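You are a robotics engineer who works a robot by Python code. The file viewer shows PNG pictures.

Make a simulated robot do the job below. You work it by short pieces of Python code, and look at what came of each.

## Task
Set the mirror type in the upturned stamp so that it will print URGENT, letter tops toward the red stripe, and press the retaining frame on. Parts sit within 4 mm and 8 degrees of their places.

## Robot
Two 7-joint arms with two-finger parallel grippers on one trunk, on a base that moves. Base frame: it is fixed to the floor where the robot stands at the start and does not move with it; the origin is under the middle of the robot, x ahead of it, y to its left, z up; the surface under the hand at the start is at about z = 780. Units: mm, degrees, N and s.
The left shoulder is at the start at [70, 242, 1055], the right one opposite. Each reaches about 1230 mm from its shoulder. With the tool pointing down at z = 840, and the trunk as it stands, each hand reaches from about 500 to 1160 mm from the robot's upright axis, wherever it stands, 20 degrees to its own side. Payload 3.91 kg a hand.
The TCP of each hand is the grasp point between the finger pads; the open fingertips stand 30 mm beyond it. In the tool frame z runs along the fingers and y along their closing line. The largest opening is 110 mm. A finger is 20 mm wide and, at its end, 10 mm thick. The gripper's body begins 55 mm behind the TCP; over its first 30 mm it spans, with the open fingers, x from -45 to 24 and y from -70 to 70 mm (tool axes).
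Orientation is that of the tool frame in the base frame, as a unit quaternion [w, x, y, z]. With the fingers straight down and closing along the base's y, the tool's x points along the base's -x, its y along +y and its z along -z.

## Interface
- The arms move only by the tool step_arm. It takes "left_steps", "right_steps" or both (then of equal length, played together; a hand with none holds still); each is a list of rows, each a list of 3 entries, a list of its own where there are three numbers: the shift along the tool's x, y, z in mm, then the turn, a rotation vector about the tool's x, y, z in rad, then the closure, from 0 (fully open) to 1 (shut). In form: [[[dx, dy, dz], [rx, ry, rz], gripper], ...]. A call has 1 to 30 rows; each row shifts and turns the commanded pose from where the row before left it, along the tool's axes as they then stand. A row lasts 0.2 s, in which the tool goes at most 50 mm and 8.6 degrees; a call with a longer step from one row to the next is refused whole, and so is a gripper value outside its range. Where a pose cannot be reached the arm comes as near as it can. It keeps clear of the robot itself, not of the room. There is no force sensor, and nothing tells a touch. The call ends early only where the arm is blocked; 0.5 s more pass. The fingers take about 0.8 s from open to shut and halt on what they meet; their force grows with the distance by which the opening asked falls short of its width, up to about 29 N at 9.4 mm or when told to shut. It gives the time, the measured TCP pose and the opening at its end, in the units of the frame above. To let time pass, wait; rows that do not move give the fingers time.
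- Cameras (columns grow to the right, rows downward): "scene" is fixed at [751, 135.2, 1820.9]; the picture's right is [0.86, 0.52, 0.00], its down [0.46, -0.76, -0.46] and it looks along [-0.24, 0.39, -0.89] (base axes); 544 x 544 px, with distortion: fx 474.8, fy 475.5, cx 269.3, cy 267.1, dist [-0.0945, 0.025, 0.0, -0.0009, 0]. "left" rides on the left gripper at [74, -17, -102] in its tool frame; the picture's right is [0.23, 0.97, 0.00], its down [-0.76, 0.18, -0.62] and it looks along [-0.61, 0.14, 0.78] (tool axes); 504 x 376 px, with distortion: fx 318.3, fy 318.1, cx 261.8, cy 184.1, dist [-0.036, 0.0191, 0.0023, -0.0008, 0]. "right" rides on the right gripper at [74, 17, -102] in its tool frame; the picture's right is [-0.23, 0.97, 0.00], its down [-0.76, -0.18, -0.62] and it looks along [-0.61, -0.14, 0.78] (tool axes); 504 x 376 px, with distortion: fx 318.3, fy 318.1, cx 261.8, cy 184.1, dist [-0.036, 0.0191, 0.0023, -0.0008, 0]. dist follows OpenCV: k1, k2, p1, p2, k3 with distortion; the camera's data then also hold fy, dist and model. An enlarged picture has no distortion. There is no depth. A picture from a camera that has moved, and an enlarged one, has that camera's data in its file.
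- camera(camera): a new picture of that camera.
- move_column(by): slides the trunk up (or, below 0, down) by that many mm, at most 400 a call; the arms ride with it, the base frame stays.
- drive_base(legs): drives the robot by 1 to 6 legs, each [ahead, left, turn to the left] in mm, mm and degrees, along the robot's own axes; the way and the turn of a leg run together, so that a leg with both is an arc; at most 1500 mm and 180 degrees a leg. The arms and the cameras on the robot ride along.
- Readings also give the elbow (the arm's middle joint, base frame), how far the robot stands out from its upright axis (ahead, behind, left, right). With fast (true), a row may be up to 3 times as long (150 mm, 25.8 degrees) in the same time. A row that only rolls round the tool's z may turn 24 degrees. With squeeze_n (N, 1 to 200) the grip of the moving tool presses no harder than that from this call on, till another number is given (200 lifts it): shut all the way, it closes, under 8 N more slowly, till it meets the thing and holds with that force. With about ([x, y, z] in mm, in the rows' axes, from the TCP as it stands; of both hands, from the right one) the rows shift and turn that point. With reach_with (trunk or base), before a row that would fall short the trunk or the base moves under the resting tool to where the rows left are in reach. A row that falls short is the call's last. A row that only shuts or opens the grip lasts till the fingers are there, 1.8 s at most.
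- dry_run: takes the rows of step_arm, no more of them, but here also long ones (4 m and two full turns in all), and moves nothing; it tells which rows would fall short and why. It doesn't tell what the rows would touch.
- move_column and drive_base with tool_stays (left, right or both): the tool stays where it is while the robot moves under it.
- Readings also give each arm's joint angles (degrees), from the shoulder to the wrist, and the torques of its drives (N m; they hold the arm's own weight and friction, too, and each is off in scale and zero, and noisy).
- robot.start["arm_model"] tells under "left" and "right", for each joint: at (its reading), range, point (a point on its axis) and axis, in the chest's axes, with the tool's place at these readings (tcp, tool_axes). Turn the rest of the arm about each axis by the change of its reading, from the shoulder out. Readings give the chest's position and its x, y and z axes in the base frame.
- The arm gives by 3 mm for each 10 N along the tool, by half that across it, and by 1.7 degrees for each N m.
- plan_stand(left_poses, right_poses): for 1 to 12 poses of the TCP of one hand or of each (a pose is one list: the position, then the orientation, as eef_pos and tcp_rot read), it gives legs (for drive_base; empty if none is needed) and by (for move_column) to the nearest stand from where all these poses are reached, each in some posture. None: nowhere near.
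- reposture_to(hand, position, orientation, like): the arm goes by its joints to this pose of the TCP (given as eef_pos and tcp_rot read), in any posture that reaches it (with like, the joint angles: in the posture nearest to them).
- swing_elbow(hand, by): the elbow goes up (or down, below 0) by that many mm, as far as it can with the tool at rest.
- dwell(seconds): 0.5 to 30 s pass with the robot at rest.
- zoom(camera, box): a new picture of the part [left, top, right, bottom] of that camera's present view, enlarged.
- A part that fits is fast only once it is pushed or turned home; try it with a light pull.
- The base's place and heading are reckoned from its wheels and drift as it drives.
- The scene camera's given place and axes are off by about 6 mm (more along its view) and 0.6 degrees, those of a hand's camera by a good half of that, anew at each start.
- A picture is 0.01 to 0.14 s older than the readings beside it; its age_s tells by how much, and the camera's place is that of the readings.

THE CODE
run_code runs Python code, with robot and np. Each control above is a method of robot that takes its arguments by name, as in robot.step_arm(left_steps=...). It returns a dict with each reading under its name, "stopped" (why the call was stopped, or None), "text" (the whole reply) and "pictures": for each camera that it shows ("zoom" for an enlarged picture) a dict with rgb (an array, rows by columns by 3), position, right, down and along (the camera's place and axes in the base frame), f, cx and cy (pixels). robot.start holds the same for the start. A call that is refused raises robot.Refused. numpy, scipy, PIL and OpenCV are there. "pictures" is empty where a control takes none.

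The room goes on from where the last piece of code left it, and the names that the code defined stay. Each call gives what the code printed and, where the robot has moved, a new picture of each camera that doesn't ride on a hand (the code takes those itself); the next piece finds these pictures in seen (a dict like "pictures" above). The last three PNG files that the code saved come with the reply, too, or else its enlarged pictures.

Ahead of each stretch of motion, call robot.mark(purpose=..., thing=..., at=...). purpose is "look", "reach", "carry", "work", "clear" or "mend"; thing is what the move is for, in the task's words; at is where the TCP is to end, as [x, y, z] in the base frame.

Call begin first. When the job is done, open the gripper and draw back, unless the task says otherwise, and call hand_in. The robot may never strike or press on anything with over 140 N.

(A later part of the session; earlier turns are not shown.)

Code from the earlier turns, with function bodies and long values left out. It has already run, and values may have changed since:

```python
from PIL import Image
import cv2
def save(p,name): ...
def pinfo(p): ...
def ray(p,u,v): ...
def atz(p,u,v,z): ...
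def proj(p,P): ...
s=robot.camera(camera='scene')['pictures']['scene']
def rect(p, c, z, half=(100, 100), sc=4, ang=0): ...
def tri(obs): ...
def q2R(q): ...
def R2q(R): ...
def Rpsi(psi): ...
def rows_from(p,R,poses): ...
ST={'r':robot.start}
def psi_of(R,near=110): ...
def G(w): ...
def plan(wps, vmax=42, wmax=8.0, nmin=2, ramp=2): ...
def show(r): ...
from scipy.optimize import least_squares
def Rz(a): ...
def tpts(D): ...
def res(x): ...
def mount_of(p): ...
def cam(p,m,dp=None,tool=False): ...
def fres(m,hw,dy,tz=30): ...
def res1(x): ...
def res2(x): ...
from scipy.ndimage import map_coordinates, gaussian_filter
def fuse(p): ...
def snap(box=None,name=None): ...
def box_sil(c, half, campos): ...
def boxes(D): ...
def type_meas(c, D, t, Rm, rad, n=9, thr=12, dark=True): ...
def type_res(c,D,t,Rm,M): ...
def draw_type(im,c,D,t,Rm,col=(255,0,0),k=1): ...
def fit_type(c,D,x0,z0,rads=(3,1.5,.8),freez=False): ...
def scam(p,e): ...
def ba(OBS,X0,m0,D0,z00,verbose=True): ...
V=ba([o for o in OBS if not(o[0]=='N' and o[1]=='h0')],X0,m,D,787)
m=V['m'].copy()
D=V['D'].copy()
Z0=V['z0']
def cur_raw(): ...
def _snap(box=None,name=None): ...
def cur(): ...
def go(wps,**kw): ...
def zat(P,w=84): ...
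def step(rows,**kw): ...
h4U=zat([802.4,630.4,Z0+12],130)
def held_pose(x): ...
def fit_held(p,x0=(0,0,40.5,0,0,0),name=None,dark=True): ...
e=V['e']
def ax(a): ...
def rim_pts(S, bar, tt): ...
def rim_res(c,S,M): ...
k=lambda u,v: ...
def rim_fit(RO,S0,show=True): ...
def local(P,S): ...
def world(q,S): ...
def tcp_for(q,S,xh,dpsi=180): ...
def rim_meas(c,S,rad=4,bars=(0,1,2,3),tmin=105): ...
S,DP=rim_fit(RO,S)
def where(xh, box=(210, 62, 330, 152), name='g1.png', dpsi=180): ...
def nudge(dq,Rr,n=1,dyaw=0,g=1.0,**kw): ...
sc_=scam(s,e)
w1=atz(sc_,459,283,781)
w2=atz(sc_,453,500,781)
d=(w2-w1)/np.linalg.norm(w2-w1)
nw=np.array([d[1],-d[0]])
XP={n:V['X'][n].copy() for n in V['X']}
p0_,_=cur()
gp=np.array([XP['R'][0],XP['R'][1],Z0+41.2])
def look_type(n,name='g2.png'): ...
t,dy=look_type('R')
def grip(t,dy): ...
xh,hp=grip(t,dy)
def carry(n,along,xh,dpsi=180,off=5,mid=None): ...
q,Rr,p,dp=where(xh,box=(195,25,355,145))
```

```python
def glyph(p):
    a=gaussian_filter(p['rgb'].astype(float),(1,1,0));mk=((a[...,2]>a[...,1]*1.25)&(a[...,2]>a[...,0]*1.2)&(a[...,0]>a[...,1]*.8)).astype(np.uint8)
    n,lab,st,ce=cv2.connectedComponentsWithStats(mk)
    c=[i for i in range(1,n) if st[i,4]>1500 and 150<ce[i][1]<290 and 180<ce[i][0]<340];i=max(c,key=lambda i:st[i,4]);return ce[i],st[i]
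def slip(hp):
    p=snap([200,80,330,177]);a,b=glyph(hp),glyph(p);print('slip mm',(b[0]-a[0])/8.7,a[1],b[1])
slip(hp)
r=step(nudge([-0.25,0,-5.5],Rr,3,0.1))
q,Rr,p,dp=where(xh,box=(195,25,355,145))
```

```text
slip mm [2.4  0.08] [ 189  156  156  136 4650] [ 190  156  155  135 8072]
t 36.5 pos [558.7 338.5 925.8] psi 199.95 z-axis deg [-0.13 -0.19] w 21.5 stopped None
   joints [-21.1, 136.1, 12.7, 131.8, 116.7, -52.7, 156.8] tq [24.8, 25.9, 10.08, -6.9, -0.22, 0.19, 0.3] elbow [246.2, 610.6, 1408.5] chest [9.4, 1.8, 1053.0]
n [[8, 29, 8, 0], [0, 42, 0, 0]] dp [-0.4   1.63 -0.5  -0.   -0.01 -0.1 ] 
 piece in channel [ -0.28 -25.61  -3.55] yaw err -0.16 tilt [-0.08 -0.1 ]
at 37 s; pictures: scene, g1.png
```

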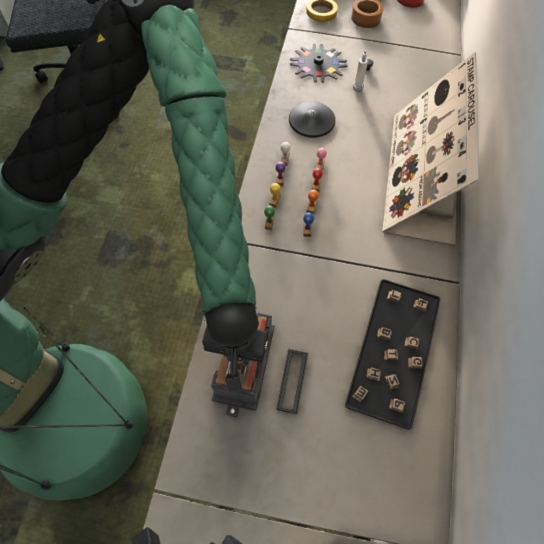

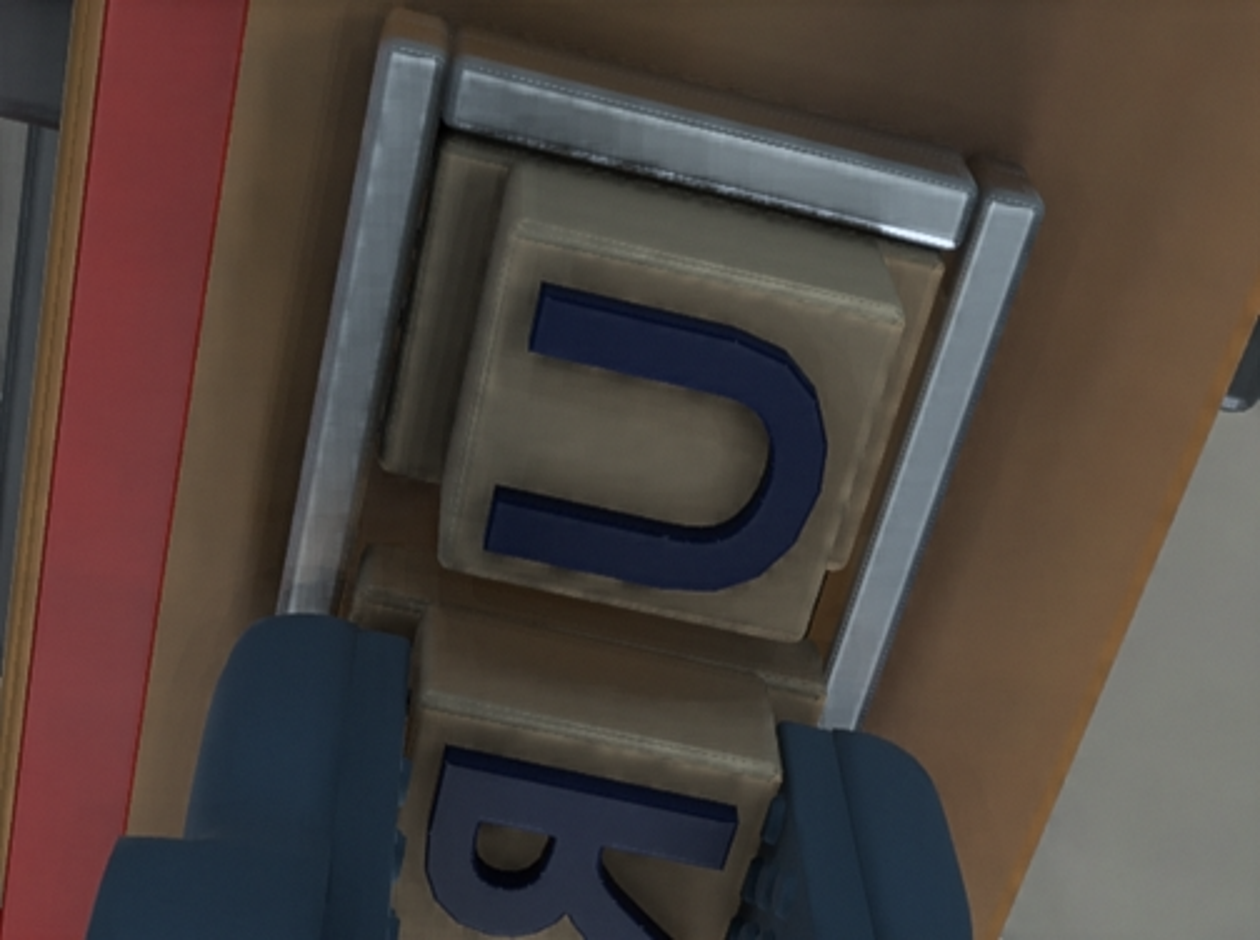

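```python
r=step(nudge([0.1,-5.0,-2.4],Rr,2)+nudge([0,-1.5,-0.9],Rr,1))
q,Rr,p,dp=where(xh,box=(195,45,355,165))
```

```text
t 37.4 pos [561.  335.6 921.7] psi 199.95 z-axis deg [-0.13 -0.19] w 21.5 stopped None
   joints [-21.9, 136.6, 13.2, 131.7, 116.6, -52.2, 157.3] tq [25.63, 24.56, 9.54, -6.73, -0.24, 0.17, 0.29] elbow [252.2, 606.9, 1412.5] chest [9.5, 1.6, 1053.0]
n [[11, 22, 8, 0], [0, 38, 0, 0]] dp [-0.01  0.8  -0.35 -0.   -0.01 -0.06] 
 piece in channel [  0.06 -30.52  -6.77] yaw err -0.18 tilt [-0.13 -0.11]
at 37 s; pictures: scene, g1.png
```

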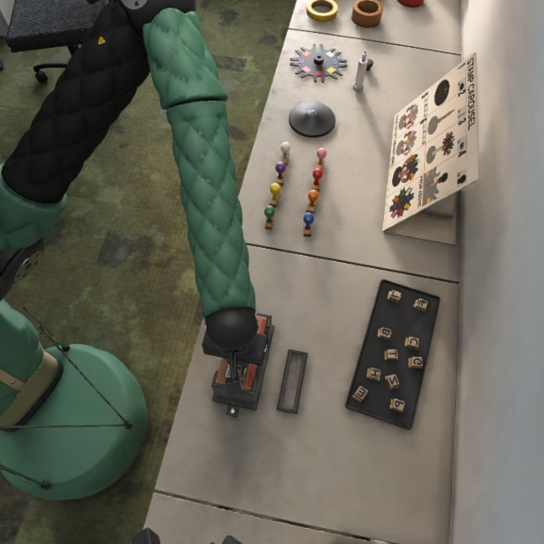

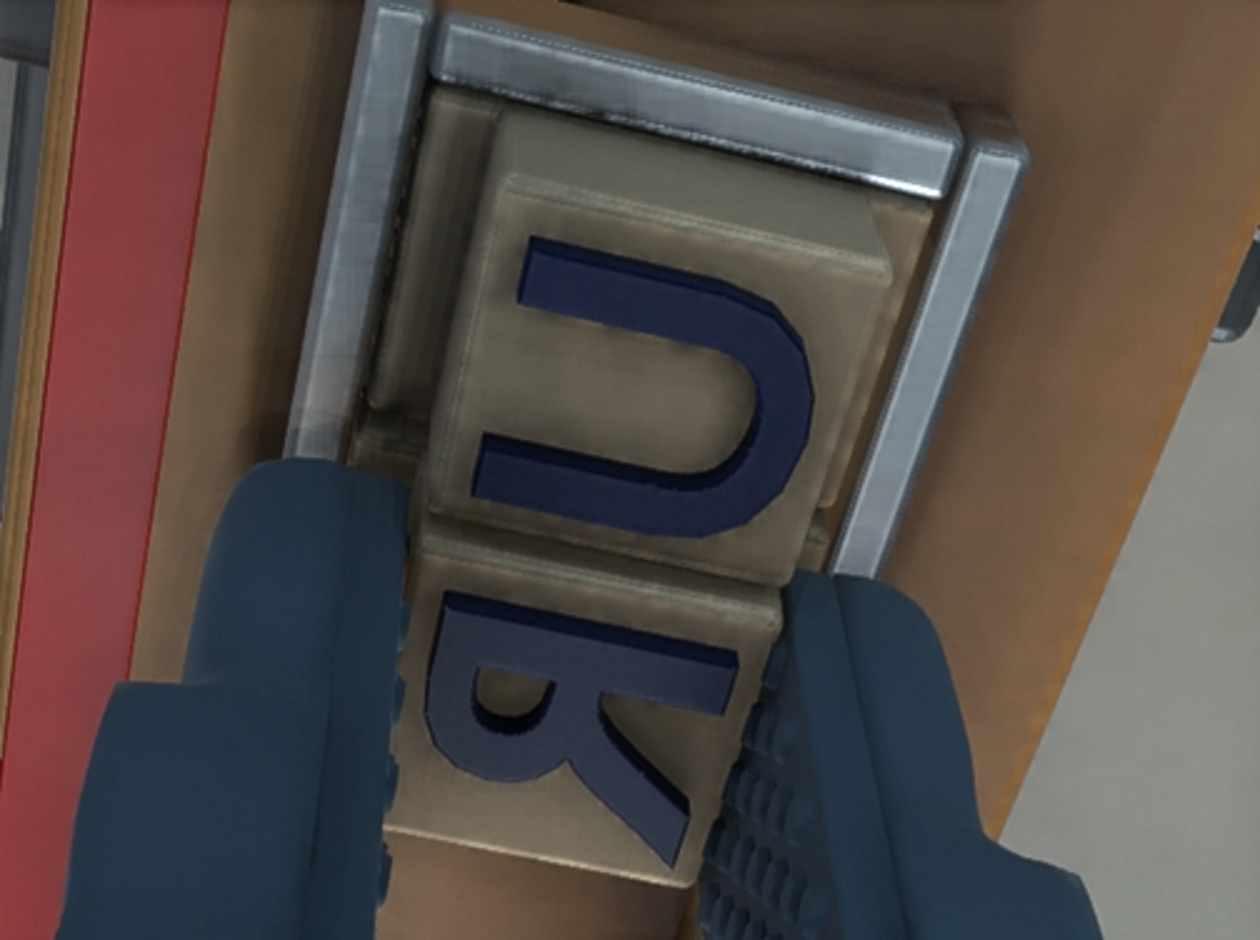

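```python
r=step(nudge([0,-1.9,-0.4],Rr,1))
q,Rr,p,dp=where(xh,box=(195,45,355,165))
```

```text
t 37.9 pos [561.  335.1 922. ] psi 199.95 z-axis deg [-0.31  0.36] w 21.5 stopped None
   joints [-22.1, 137.1, 13.4, 131.6, 116.7, -52.3, 157.6] tq [25.12, 24.64, 12.14, -6.81, 0.4, 1.51, 0.3] elbow [251.8, 601.9, 1411.8] chest [9.7, 3.1, 1053.5]
n [[1, 22, 7, 0], [0, 39, 0, 0]] dp [ 0.23  0.19 -0.34 -0.01 -0.01 -0.09] 
 piece in channel [  0.15 -30.93  -5.77] yaw err -0.17 tilt [-0.28  0.34]
at 38 s; pictures: scene, g1.png
```

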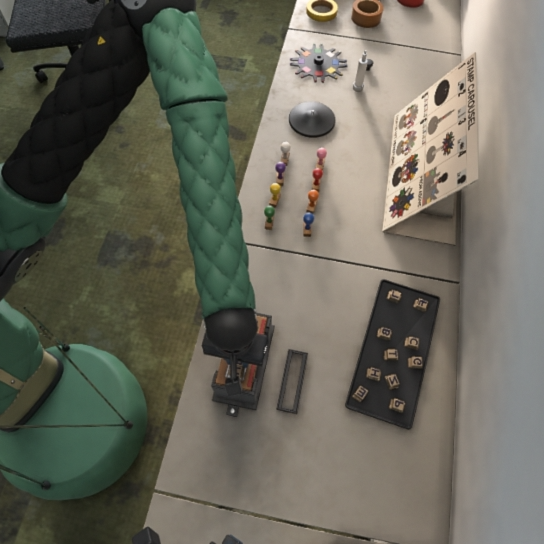

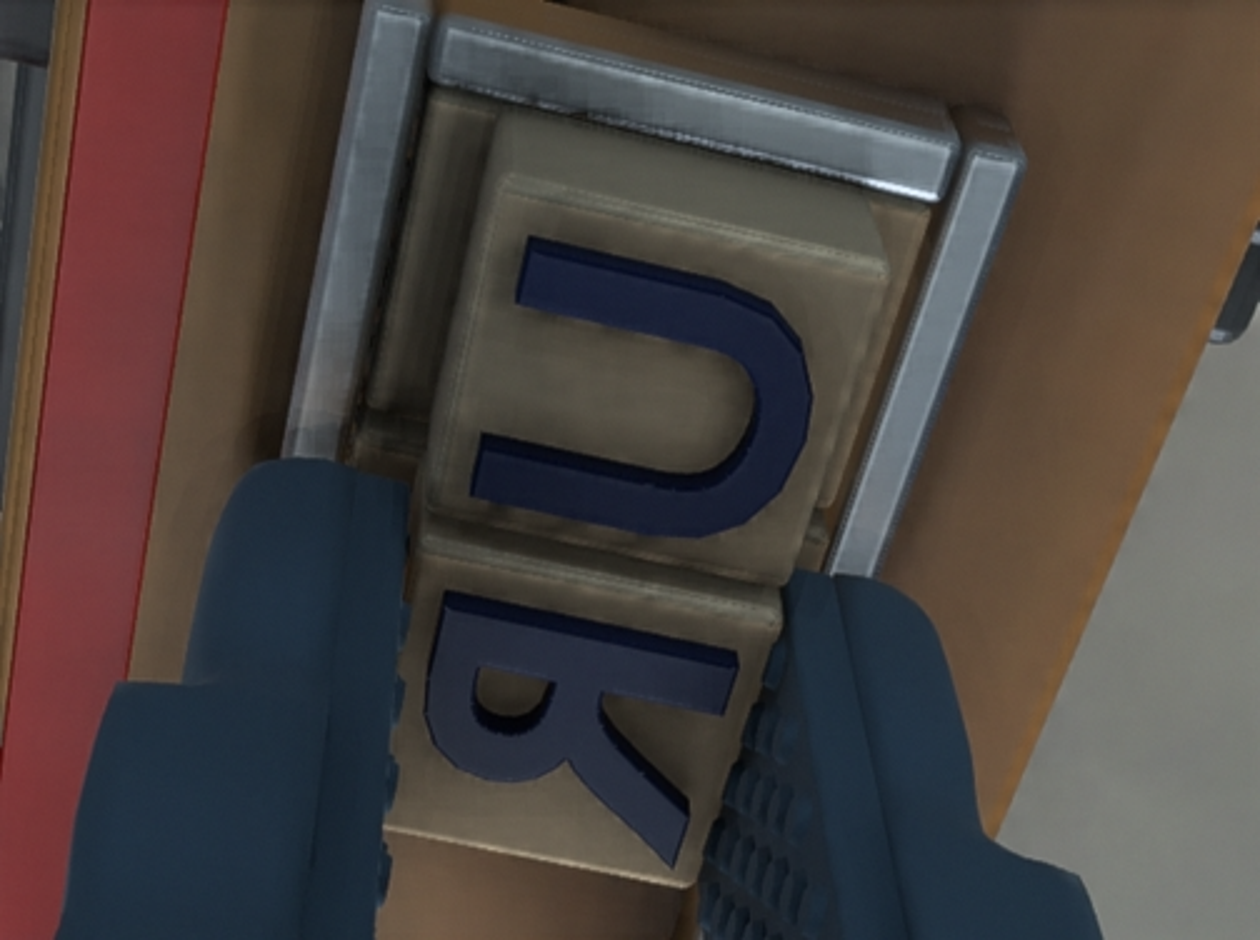

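```python
robot.mark(purpose='clear',thing='type R',at=[561,335,955])
r=step(nudge([0,0.7,-1.0],Rr,1)+[[[0,0,0],[0,0,0],G(36)]])
pR=snap([195,45,355,165],'g1.png')
def fetch(n,psi):
    p0_,R0_=cur();ps0=psi_of(R0_,ST['psi'])
    gp=np.array([XP[n][0],XP[n][1],Z0+41.5]);d=gp-p0_;d[2]=0;f=lambda a:ps0+(psi-ps0)*a
    robot.mark(purpose='reach',thing='type '+n,at=gp.tolist())
    return go([(p0_+[0,0,28],ps0,G(36)),(np.r_[(p0_+d*.2)[:2],980],f(.24),G(36)),(np.r_[(p0_+d*.78)[:2],945],f(.81),G(36)),(gp-d*.008+[0,0,50],f(.995),G(36)),(gp,psi,G(36))],ramp=3)
r=fetch('G',XP['G'][2])
t,dy=look_type('G')
```

```text
t 38.7 pos [562.6 333.6 921.3] psi 199.95 z-axis deg [-0.23 -0.12] w 36.0 stopped None
   joints [-22.2, 136.9, 13.4, 131.7, 116.5, -51.8, 157.6] tq [25.38, 24.67, 9.8, -6.93, -0.26, 0.2, 0.24] elbow [255.6, 605.6, 1411.5] chest [9.0, 1.1, 1053.5]
t 45.2 pos [882.  562.9 830.1] psi 27.99 z-axis deg [0.16 0.04] w 36.0 stopped None
   joints [-61.8, 130.3, 38.8, 76.9, 115.3, -67.1, -48.1] tq [42.74, 18.11, 13.15, -7.37, -0.21, 0.02, 0.36] elbow [410.5, 641.5, 1204.9] chest [11.5, 3.8, 1055.2]
   target [882.65 563.15 826.17] eef-t [-0.65 -0.25  3.93] cam-t [-0.28 -1.24  2.35] fused psi 27.97 tilt [0.1  0.08]
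G [883.1  562.25  27.69 785.92] 44 0.052 in tool [-0.58  0.64 43.39] dyaw -0.27559720676266863
at 45 s; pictures: scene, g1.png, g2.png
```

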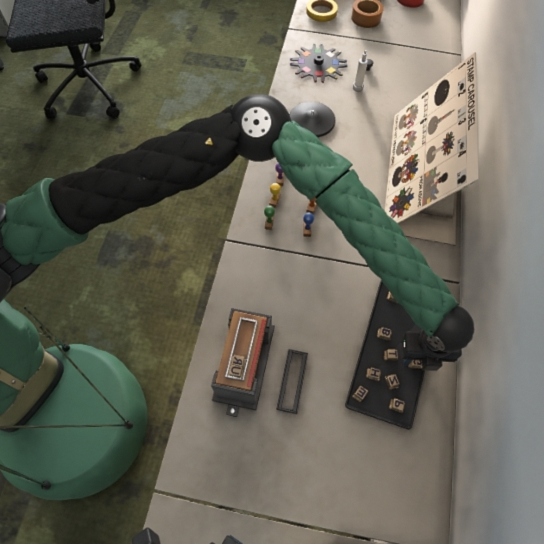

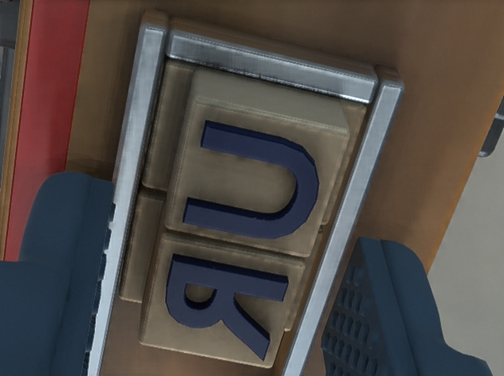

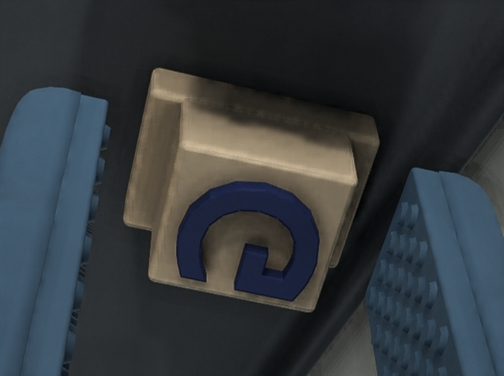

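```python
pg=snap([230,10,450,175]);Image.fromarray(pg['rgb']).resize((1008,752),Image.BICUBIC).save('g1.png')
zt=robot.zoom(camera='scene',box=[385,390,430,435])['pictures']['zoom'];Image.fromarray(np.clip(zt['rgb']*1.6,0,255).astype(np.uint8)).resize((1088,1088),Image.BICUBIC).save('g2.png')
```

```text
at 45 s; pictures: g1.png, g2.png
```

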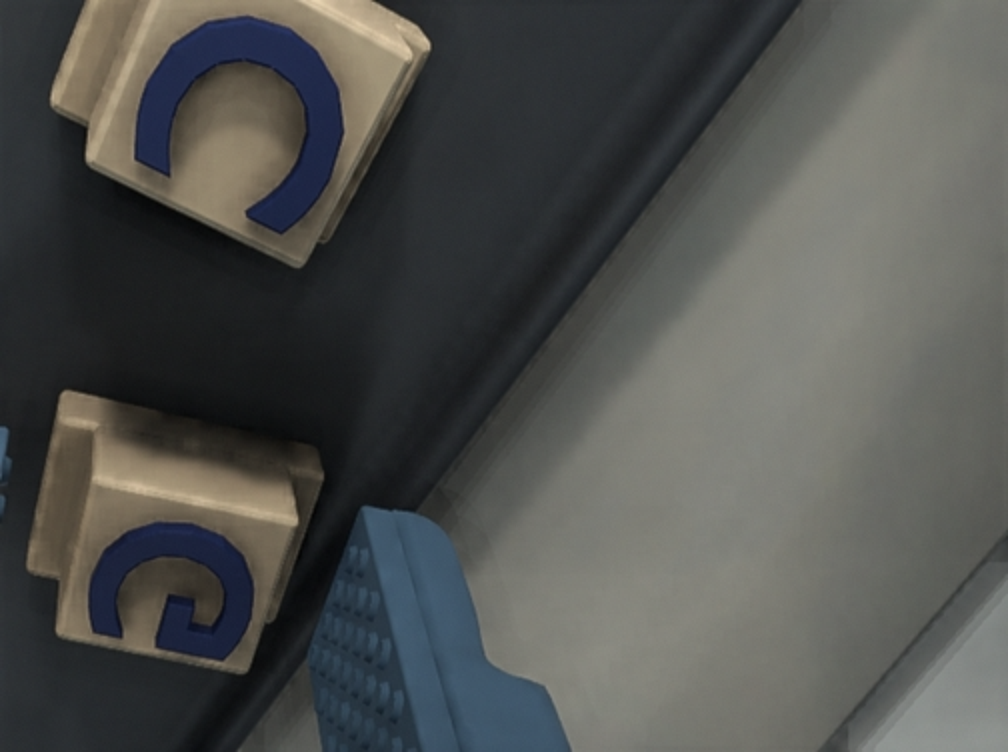

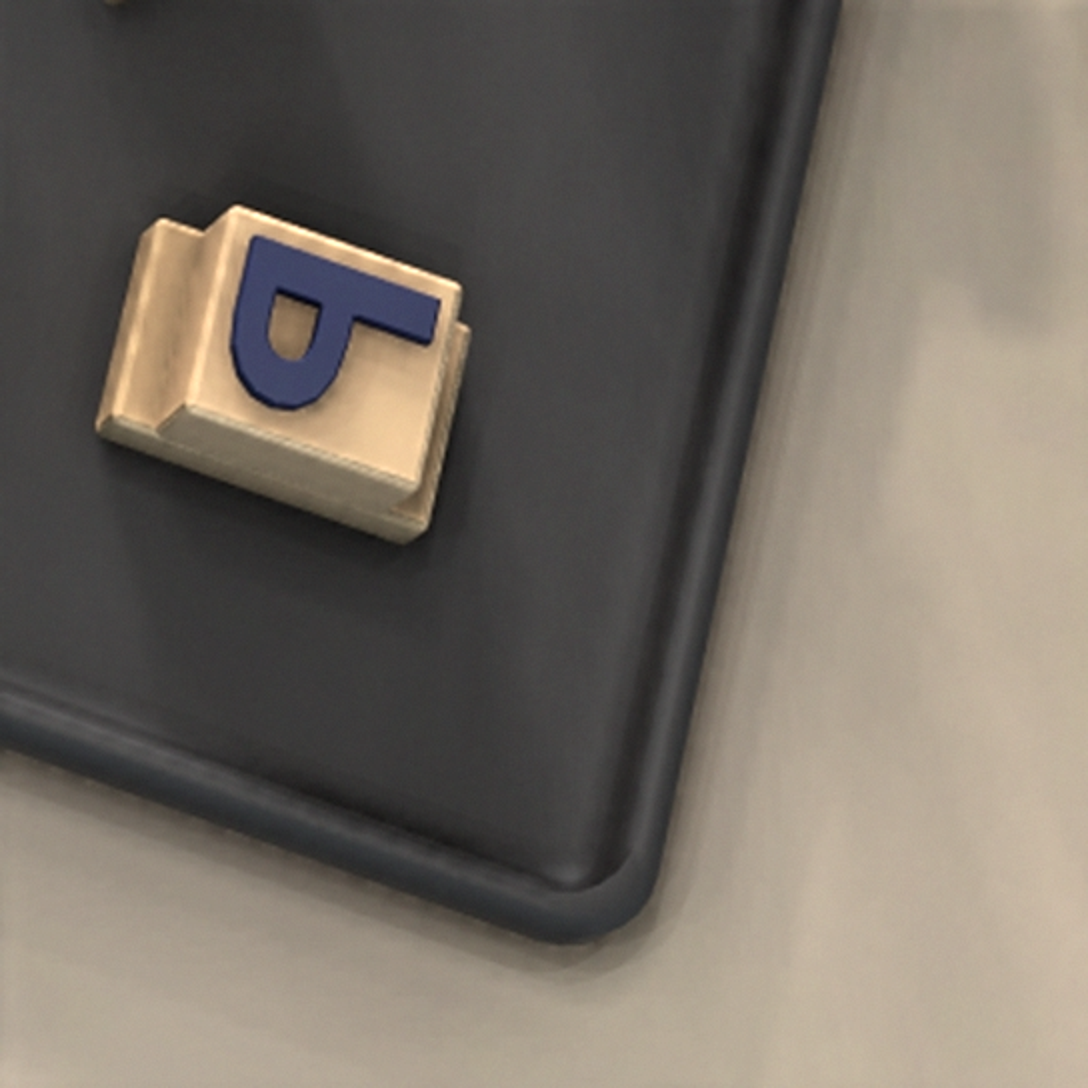

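```python
t2=t-np.array([0,0,0.3])
xh,hp=grip(t2,dy)
assert 20<ST['r']['left_width']<22.5 and abs(xh[0])<1.6 and 39.5<xh[2]<42.5
r=carry('G',-11.0,xh)
q,Rr,p,dp=where(xh,box=(195,0,375,135),name='g2.png');slip(hp)
```

```text
t 46.3 pos [882.8 563.8 824.9] psi 27.74 z-axis deg [ 0.04 -0.16] w 21.3 stopped None
   joints [-62.2, 130.5, 39.0, 76.4, 115.6, -67.1, -48.4] tq [42.62, 18.76, 13.15, -6.99, -0.25, 0.01, 0.31] elbow [412.2, 639.4, 1203.7] chest [11.6, 3.8, 1055.2]
held [-0.09 -0.24 40.75 -0.22  0.03  0.16] 43 0.06917662733785891 sd [0.11 0.06 0.29 0.37 0.49 0.26]
t 52.2 pos [551.6 360.3 930.9] psi 199.79 z-axis deg [0.1  0.35] w 21.4 stopped None
   joints [-17.7, 136.7, 8.5, 132.3, 117.5, -51.8, 153.9] tq [23.59, 25.91, 9.62, -7.38, -0.18, 0.09, 0.26] elbow [226.0, 610.5, 1421.7] chest [8.5, 2.3, 1055.3]
   target [553.13 358.55 932.45] eef-t [-1.53  1.75 -1.55] cam-t [-0.58  0.75 -0.19] fused psi 199.84 tilt [0.08 0.4 ]
n [[44, 48, 0, 0], [0, 37, 0, 6]] dp [-0.15  0.45 -0.65  0.01 -0.   -0.08] 
 piece in channel [-0.4  -3.75  2.99] yaw err -0.28 tilt [0.09 0.4 ]
slip mm [1.86 0.19] [ 181  175  145  122 5187] [ 184  176  142  120 7301]
at 52 s; pictures: scene, g1.png, g2.png
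```

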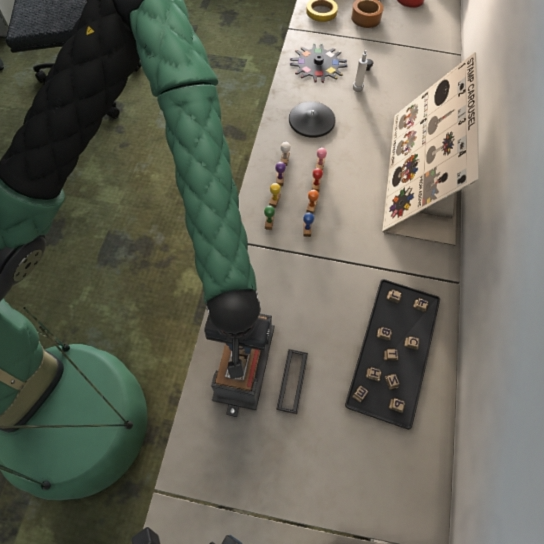

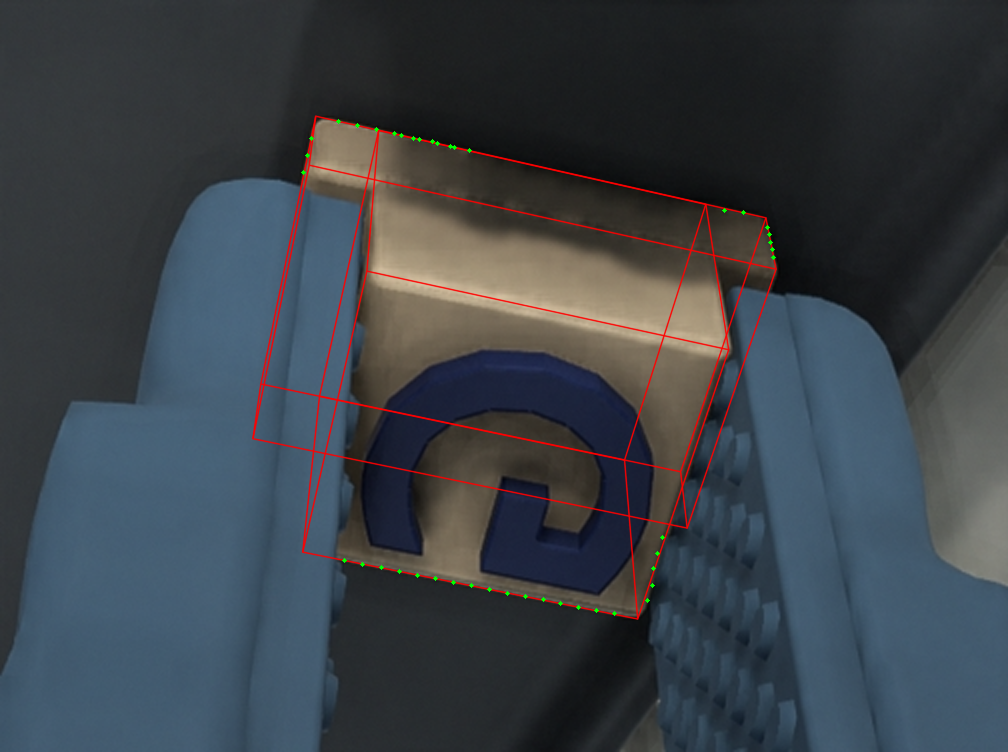

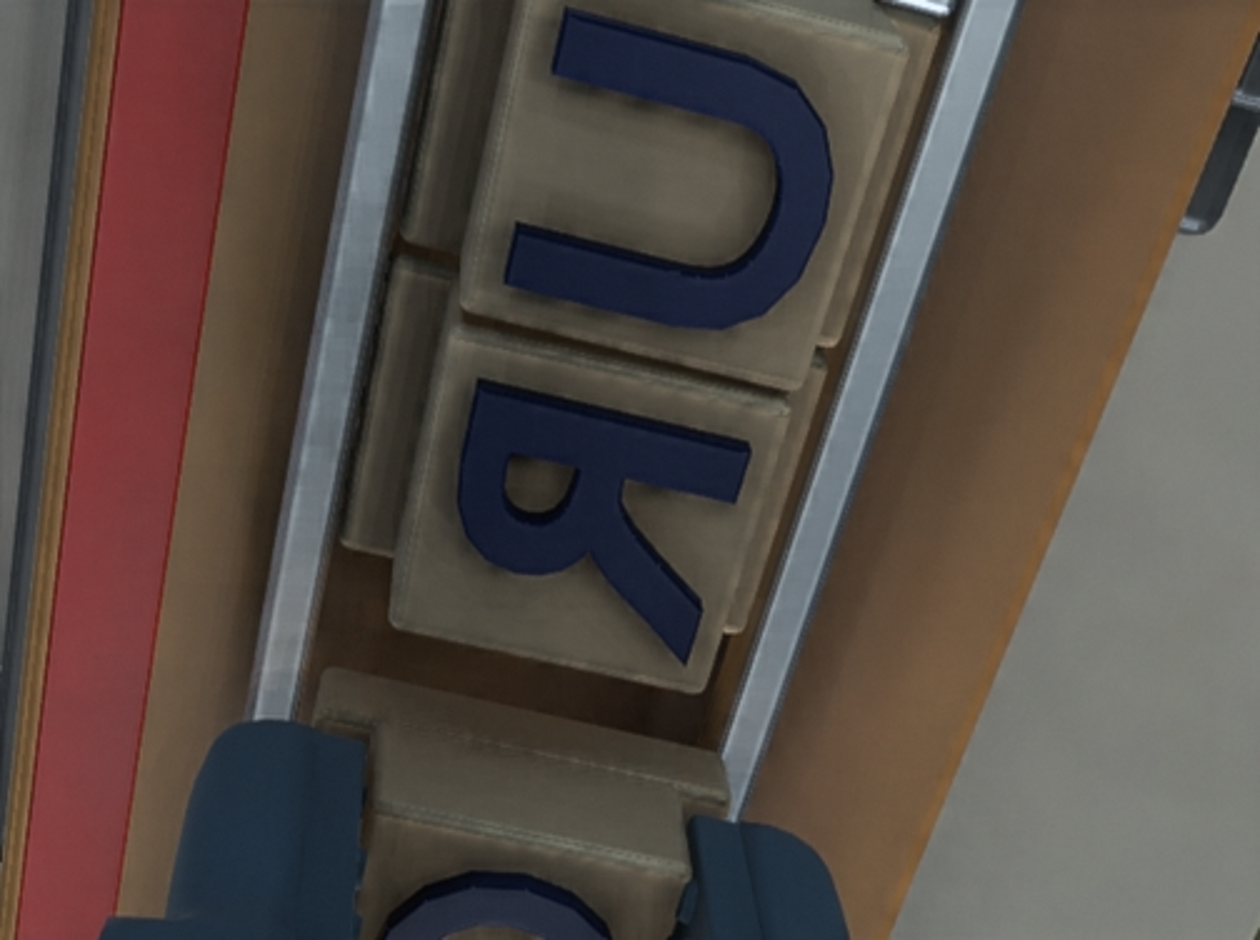

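```python
def pick(p,dp,pts,z=0):
    c=cam(p,m,dp);return [local(atz(c,*k(*q_),S[2]+z),S)[:2] for q_ in pts]
print(pick(p,dp,[(403,241),(395,255),(343,544),(835,349),(826,360),(738,635)],-0.3))
r=step(nudge([0.3,-0.8,-0.7],Rr,1,0.25)+nudge([0,-0.7,-6],Rr,3))
q,Rr,p,dp=where(xh,box=(195,20,375,155),name='g2.png')
```

```text
[array([ 14.48, -41.49]), array([ 14.81, -40.55]), array([ 14.53, -21.23]), array([-14.76, -41.42]), array([-14.4 , -40.62]), array([-14.43, -21.11])]
t 53.2 pos [550.7 357.1 924.6] psi 200.20 z-axis deg [-0.06  0.32] w 21.4 stopped None
   joints [-18.6, 137.0, 8.6, 132.3, 117.1, -51.0, 154.8] tq [24.41, 26.72, 9.63, -6.86, -0.19, 0.15, 0.36] elbow [233.4, 606.7, 1421.6] chest [8.6, 2.3, 1055.3]
n [[20, 43, 0, 0], [0, 40, 0, 5]] dp [ 1.06  1.72 -1.15  0.01 -0.01 -0.01] 
 piece in channel [-0.52 -5.25 -4.  ] yaw err 0.17 tilt [0.01 0.32]
at 53 s; pictures: scene, g2.png
```

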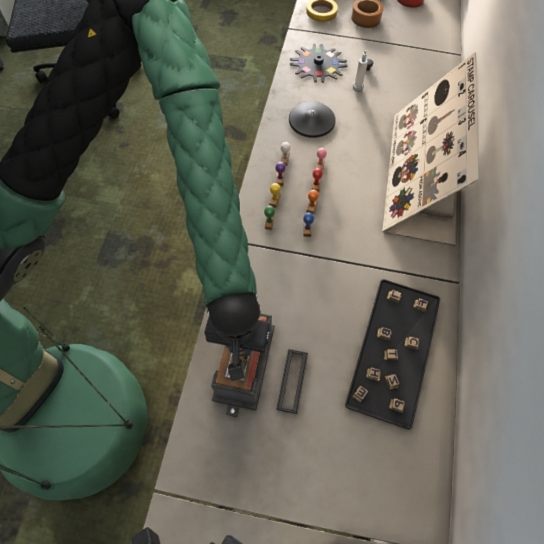

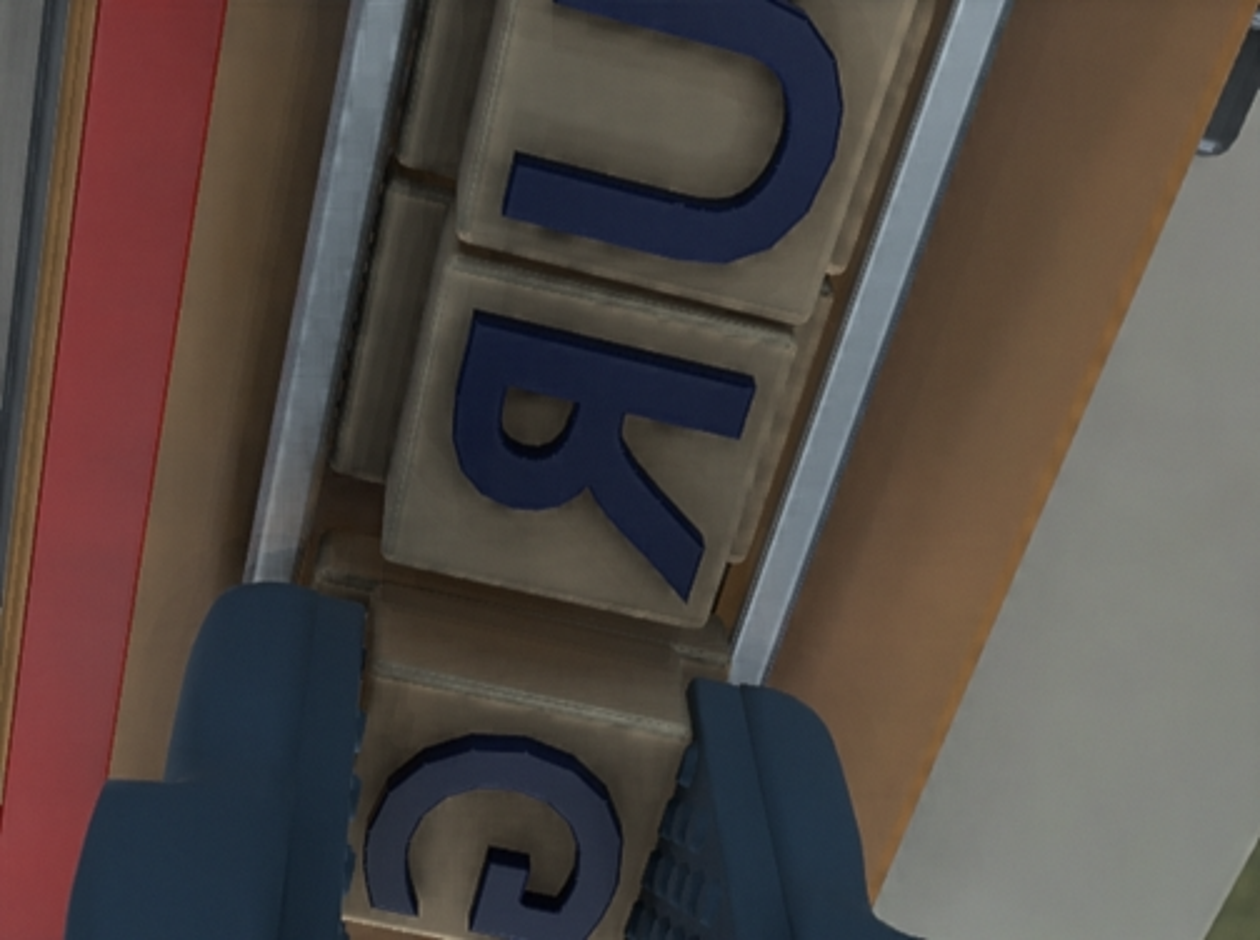

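```python
r=step(nudge([0.3,-5.2,-2.2],Rr,2,-0.1)+nudge([0,-2.2,-0.8],Rr,1))
q,Rr,p,dp=where(xh,box=(195,20,375,155),name='g2.png')
```

```text
t 54.1 pos [554.2 352.4 922.4] psi 200.36 z-axis deg [-0.11  0.64] w 21.4 stopped None
   joints [-20.5, 134.3, 11.9, 132.1, 114.6, -54.1, 157.5] tq [23.57, 25.84, 12.18, -5.68, 0.35, 1.6, 0.24] elbow [238.5, 625.3, 1399.3] chest [7.8, 3.5, 1054.2]
n [[22, 40, 0, 0], [0, 39, 0, 0]] dp [-0.   -0.   -0.13 -0.03 -0.01 -0.12] 
 piece in channel [ -0.31 -11.97  -6.08] yaw err 0.22 tilt [-0.02  0.52]
at 54 s; pictures: scene, g2.png
```

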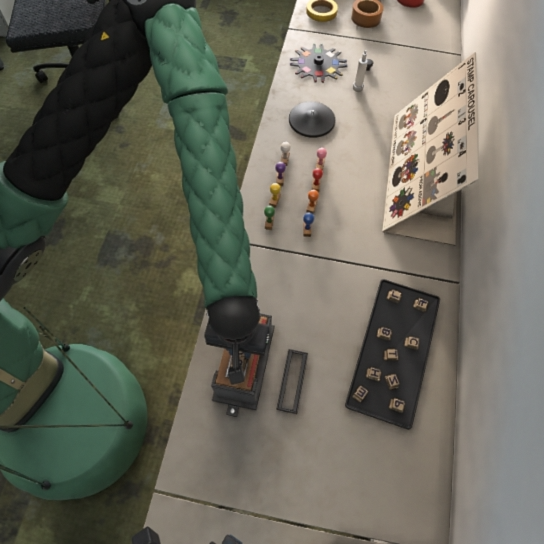

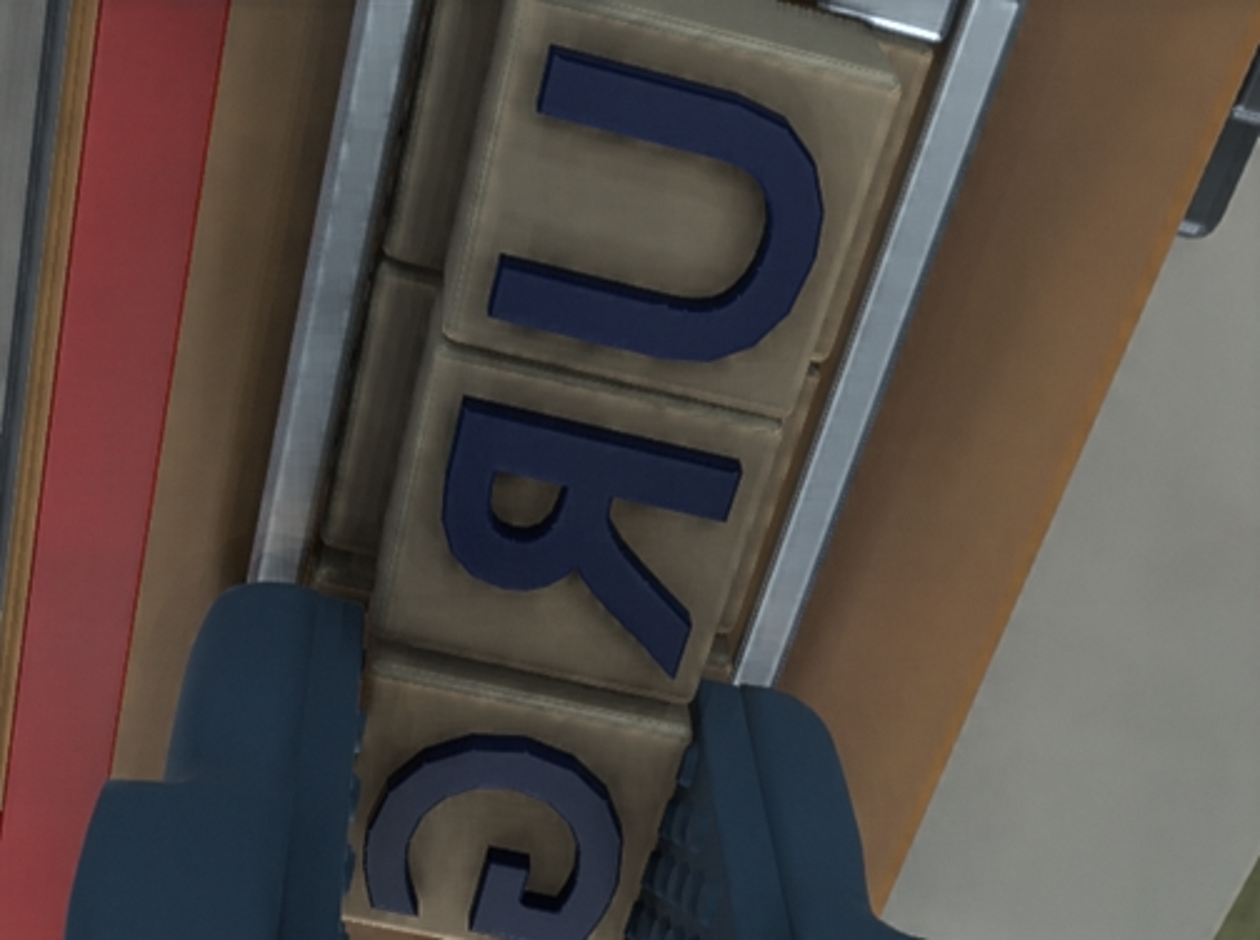

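```python
robot.mark(purpose='clear',thing='type G',at=[554,352,955])
r=step(nudge([0.1,0.6,-1.0],Rr,1)+[[[0,0,0],[0,0,0],G(36)]])
q,Rr,pG,dpG=where(xh,box=(195,20,415,185),name='g1.png')
rr=robot.dry_run(left_steps=rows_from(*cur(),[(p_,Rpsi(a_),.6) for p_,a_ in [((600,380,980),170),((806,437,900),84),((806,437,826),84),((806,437,950),84),((548,372,960),20),((548,372,921),20),((548,372,980),20),((855,496,900),-43),((855,496,826),-43)]]));print(rr['text'])
XP['E'][:2]+=-1.3*ax(XP['E'][2]+90)[:2]*-1
r=fetch('E',XP['E'][2])
XP['E']=V['X']['E'].copy()
t,dy=look_type('E')
```

```text
t 54.9 pos [556.4 350.6 921.3] psi 200.36 z-axis deg [-0.03  0.16] w 36.3 stopped None
   joints [-20.7, 134.2, 11.9, 132.1, 114.6, -53.6, 157.5] tq [24.31, 26.45, 9.95, -6.54, -0.24, 0.22, 0.31] elbow [236.5, 625.4, 1398.2] chest [9.7, 1.6, 1054.0]
n [[61, 76, 1, 0], [2, 53, 0, 0]] dp [-0.03  0.29  0.81  0.04  0.02 -0.2 ] 
 piece in channel [  0.86 -14.07  -6.69] yaw err 0.12 tilt [0.01 0.19]
every row is in reach
t 59.3 pos [804.5 436.6 826.7] psi 84.16 z-axis deg [0.12 0.11] w 36.3 stopped None
   joints [-54.6, 131.3, 34.7, 96.4, 111.4, -62.0, 25.4] tq [39.88, 18.94, 13.8, -6.23, -0.21, 0.15, 0.34] elbow [392.4, 635.3, 1244.5] chest [10.9, 2.6, 1053.8]
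   target [805.24 436.75 826.17] eef-t [-0.74 -0.15  0.53] cam-t [-0.2  -1.18  0.38] fused psi 84.13 tilt [0.11 0.1 ]
E [806.26 435.91  83.81 783.97] 45 0.076 in tool [-1.42 -0.1  42.66] dyaw -0.3261490467642858
at 59 s; pictures: scene, g1.png, g2.png
```

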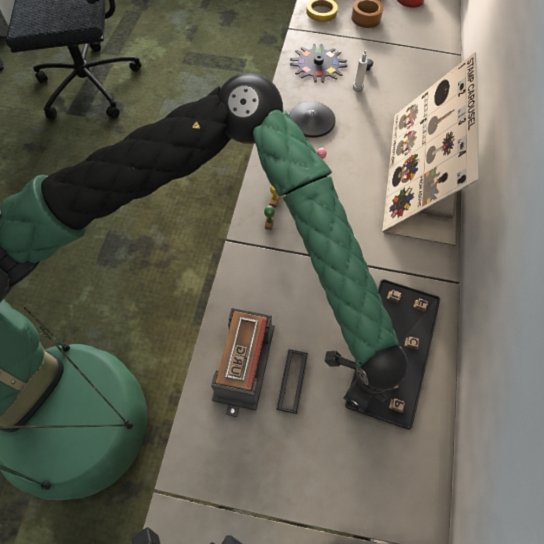

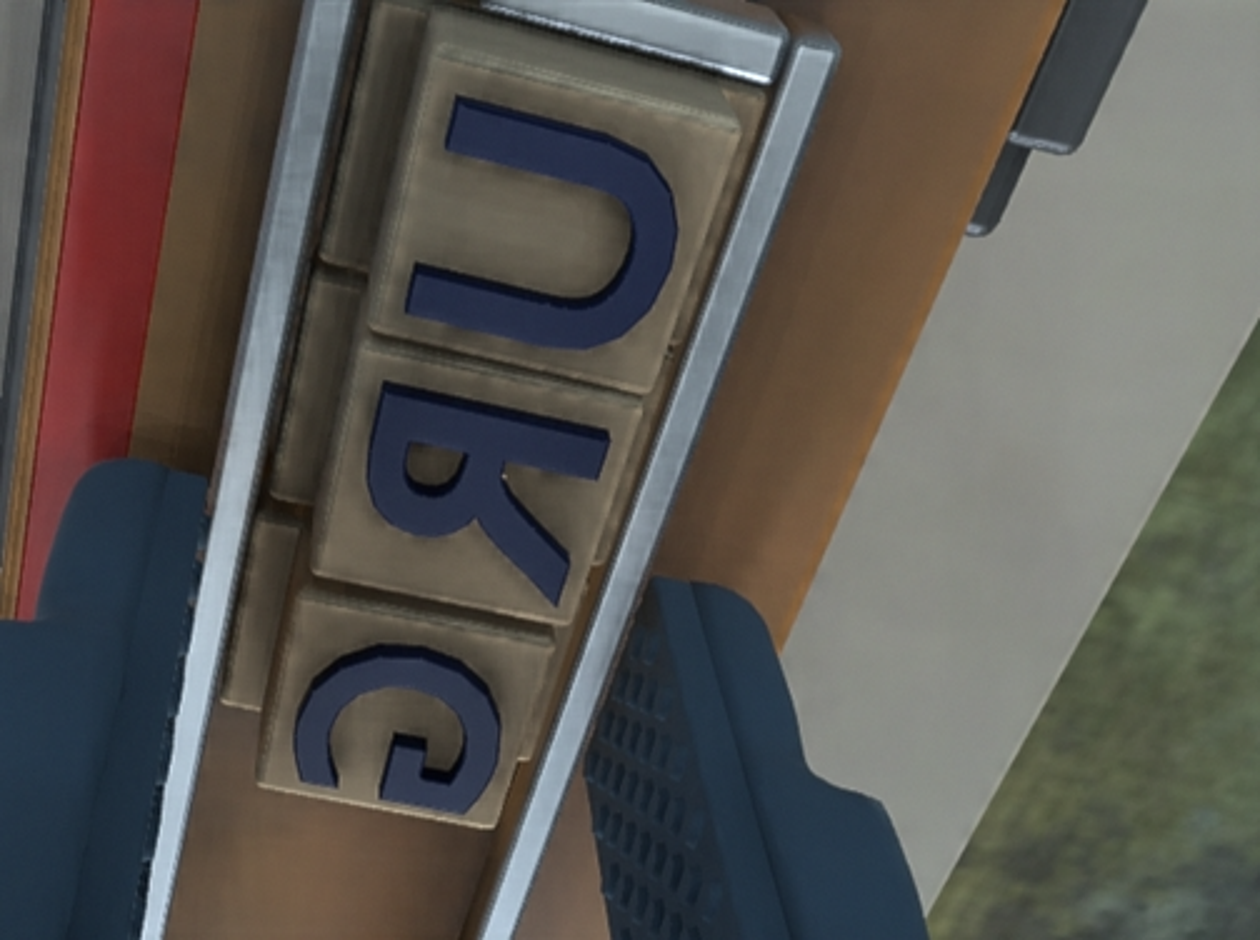

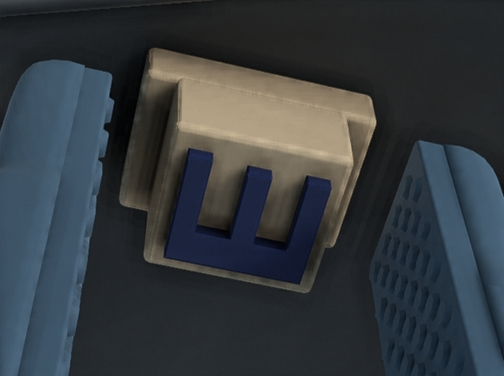

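```python
print(pick(pG,dpG,[(319,262),(272,497),(259,508),(222,703),(600,568),(529,763),(765,92)],-0.3))
xh,hp=grip(t+np.array([1.4,0,-0.3]),dy)
assert 20<ST['r']['left_width']<22.5 and -2.6<xh[0]<0 and 39.5<xh[2]<42.5
r=carry('E',8.0,xh,dpsi=0,off=5.5)
q,Rr,p,dp=where(xh,box=(195,0,375,135),name='g2.png',dpsi=0);slip(hp)
pe=snap([200,80,360,200],'g3.png')
```

```text
[array([ 14.32, -41.41]), array([ 14.1 , -21.28]), array([ 14.99, -20.04]), array([14.66, -0.22]), array([-14.97, -21.35]), array([-14.66,  -0.39]), array([-14.95, -61.  ])]
t 60.5 pos [805.3 436.7 825.7] psi 83.58 z-axis deg [ 0.23 -0.01] w 21.4 stopped None
   joints [-54.7, 131.2, 34.7, 96.4, 111.4, -61.8, 24.9] tq [39.38, 19.42, 13.65, -6.23, -0.25, 0.29, 0.36] elbow [390.9, 633.6, 1245.5] chest [10.5, 2.5, 1053.8]
held [-2.17  0.19 43.32 -0.02  2.    0.05] 56 0.08761236256022736 sd [0.19 0.12 0.6  0.37 1.07 0.21]
Traceback (most recent call last):
  File "code44", line 4, in <module>
    assert 20<ST['r']['left_width']<22.5 and -2.6<xh[0]<0 and 39.5<xh[2]<42.5
           ^^^^^^^^^^^^^^^^^^^^^^^^^^^^^^^^^^^^^^^^^^^^^^^^^^^^^^^^^^^^^^^^^^
AssertionError
at 61 s; pictures: scene, g1.png
```

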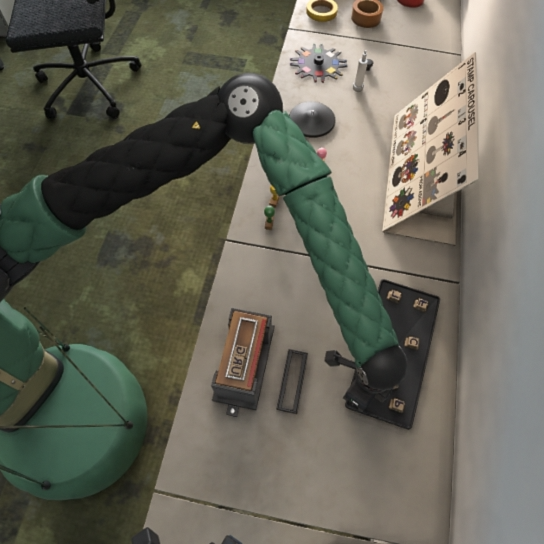

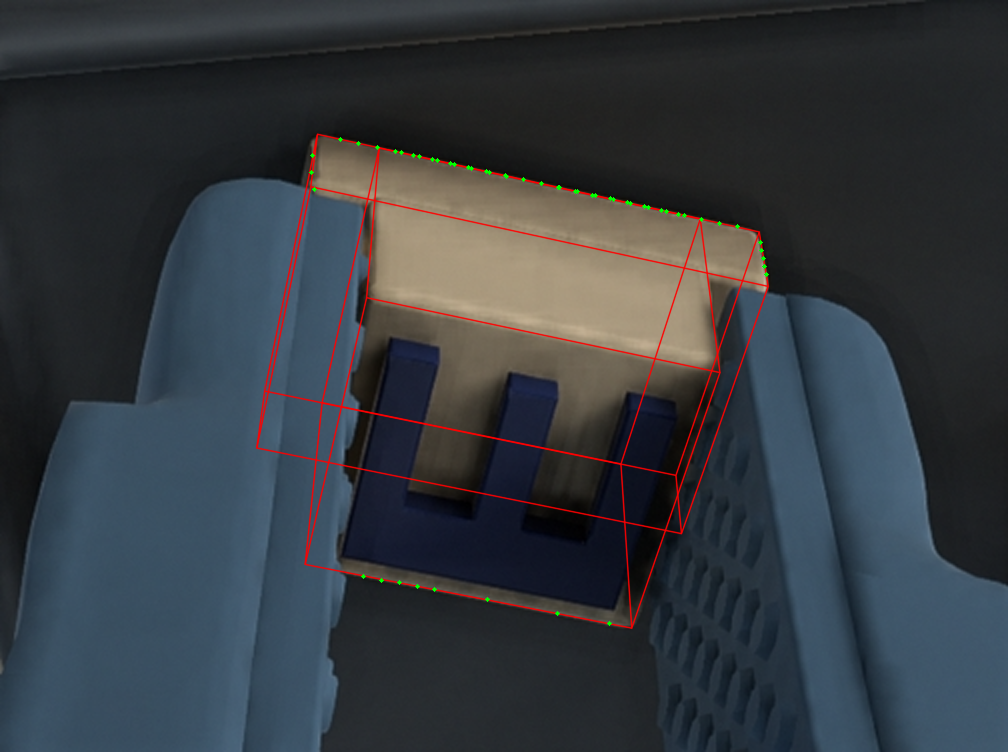

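```python
def fit_held(p,x0=(0,-.24,41,0,0,0),name=None,dark=True):
    c=cam(p,m,tool=True);x=np.array(x0,float)
    for rad in (2,1,.6):
        M=type_meas(c,D,*held_pose(x),rad,n=16,dark=dark,thr=6)
        M=[o for o in M if not(o[3][0]<-0.7)]
        f=least_squares(lambda y:np.r_[type_res(c,D,*held_pose(y),M)/.1,(y[3:6]-[-.3,0.1,0])/[.1,.15,.3],(y[1]+.24)/.03],x,loss='soft_l1');x=f.x
    if name:
        im=cv2.resize(p['rgb'],None,fx=2,fy=2,interpolation=cv2.INTER_CUBIC);draw_type(im,c,D,*held_pose(x),k=2)
        for _,_,q,_ in M:cv2.circle(im,tuple((q*2+.5).round().astype(int).tolist()),2,(0,255,0),-1)
        Image.fromarray(im).save(name)
    print('held',x,len(M),np.sqrt(np.mean(f.fun**2))*.1,'sd',np.sqrt(np.diag(np.linalg.inv(f.jac.T@f.jac))))
    return x
_=snap()
fit_held(h4U)
xh=fit_held(hp,(-1.5,-.24,41,0,0,0),name='g1.png')
```

```text
held [-0.21 -0.24 40.78 -0.32  0.1   0.04] 66 0.05438512849626801 sd [0.07 0.03 0.14 0.1  0.14 0.12]
held [-1.62 -0.23 41.78 -0.28  0.06 -0.1 ] 55 0.03086386420210785 sd [0.08 0.03 0.17 0.1  0.15 0.12]
at 61 s; pictures: g1.png
```

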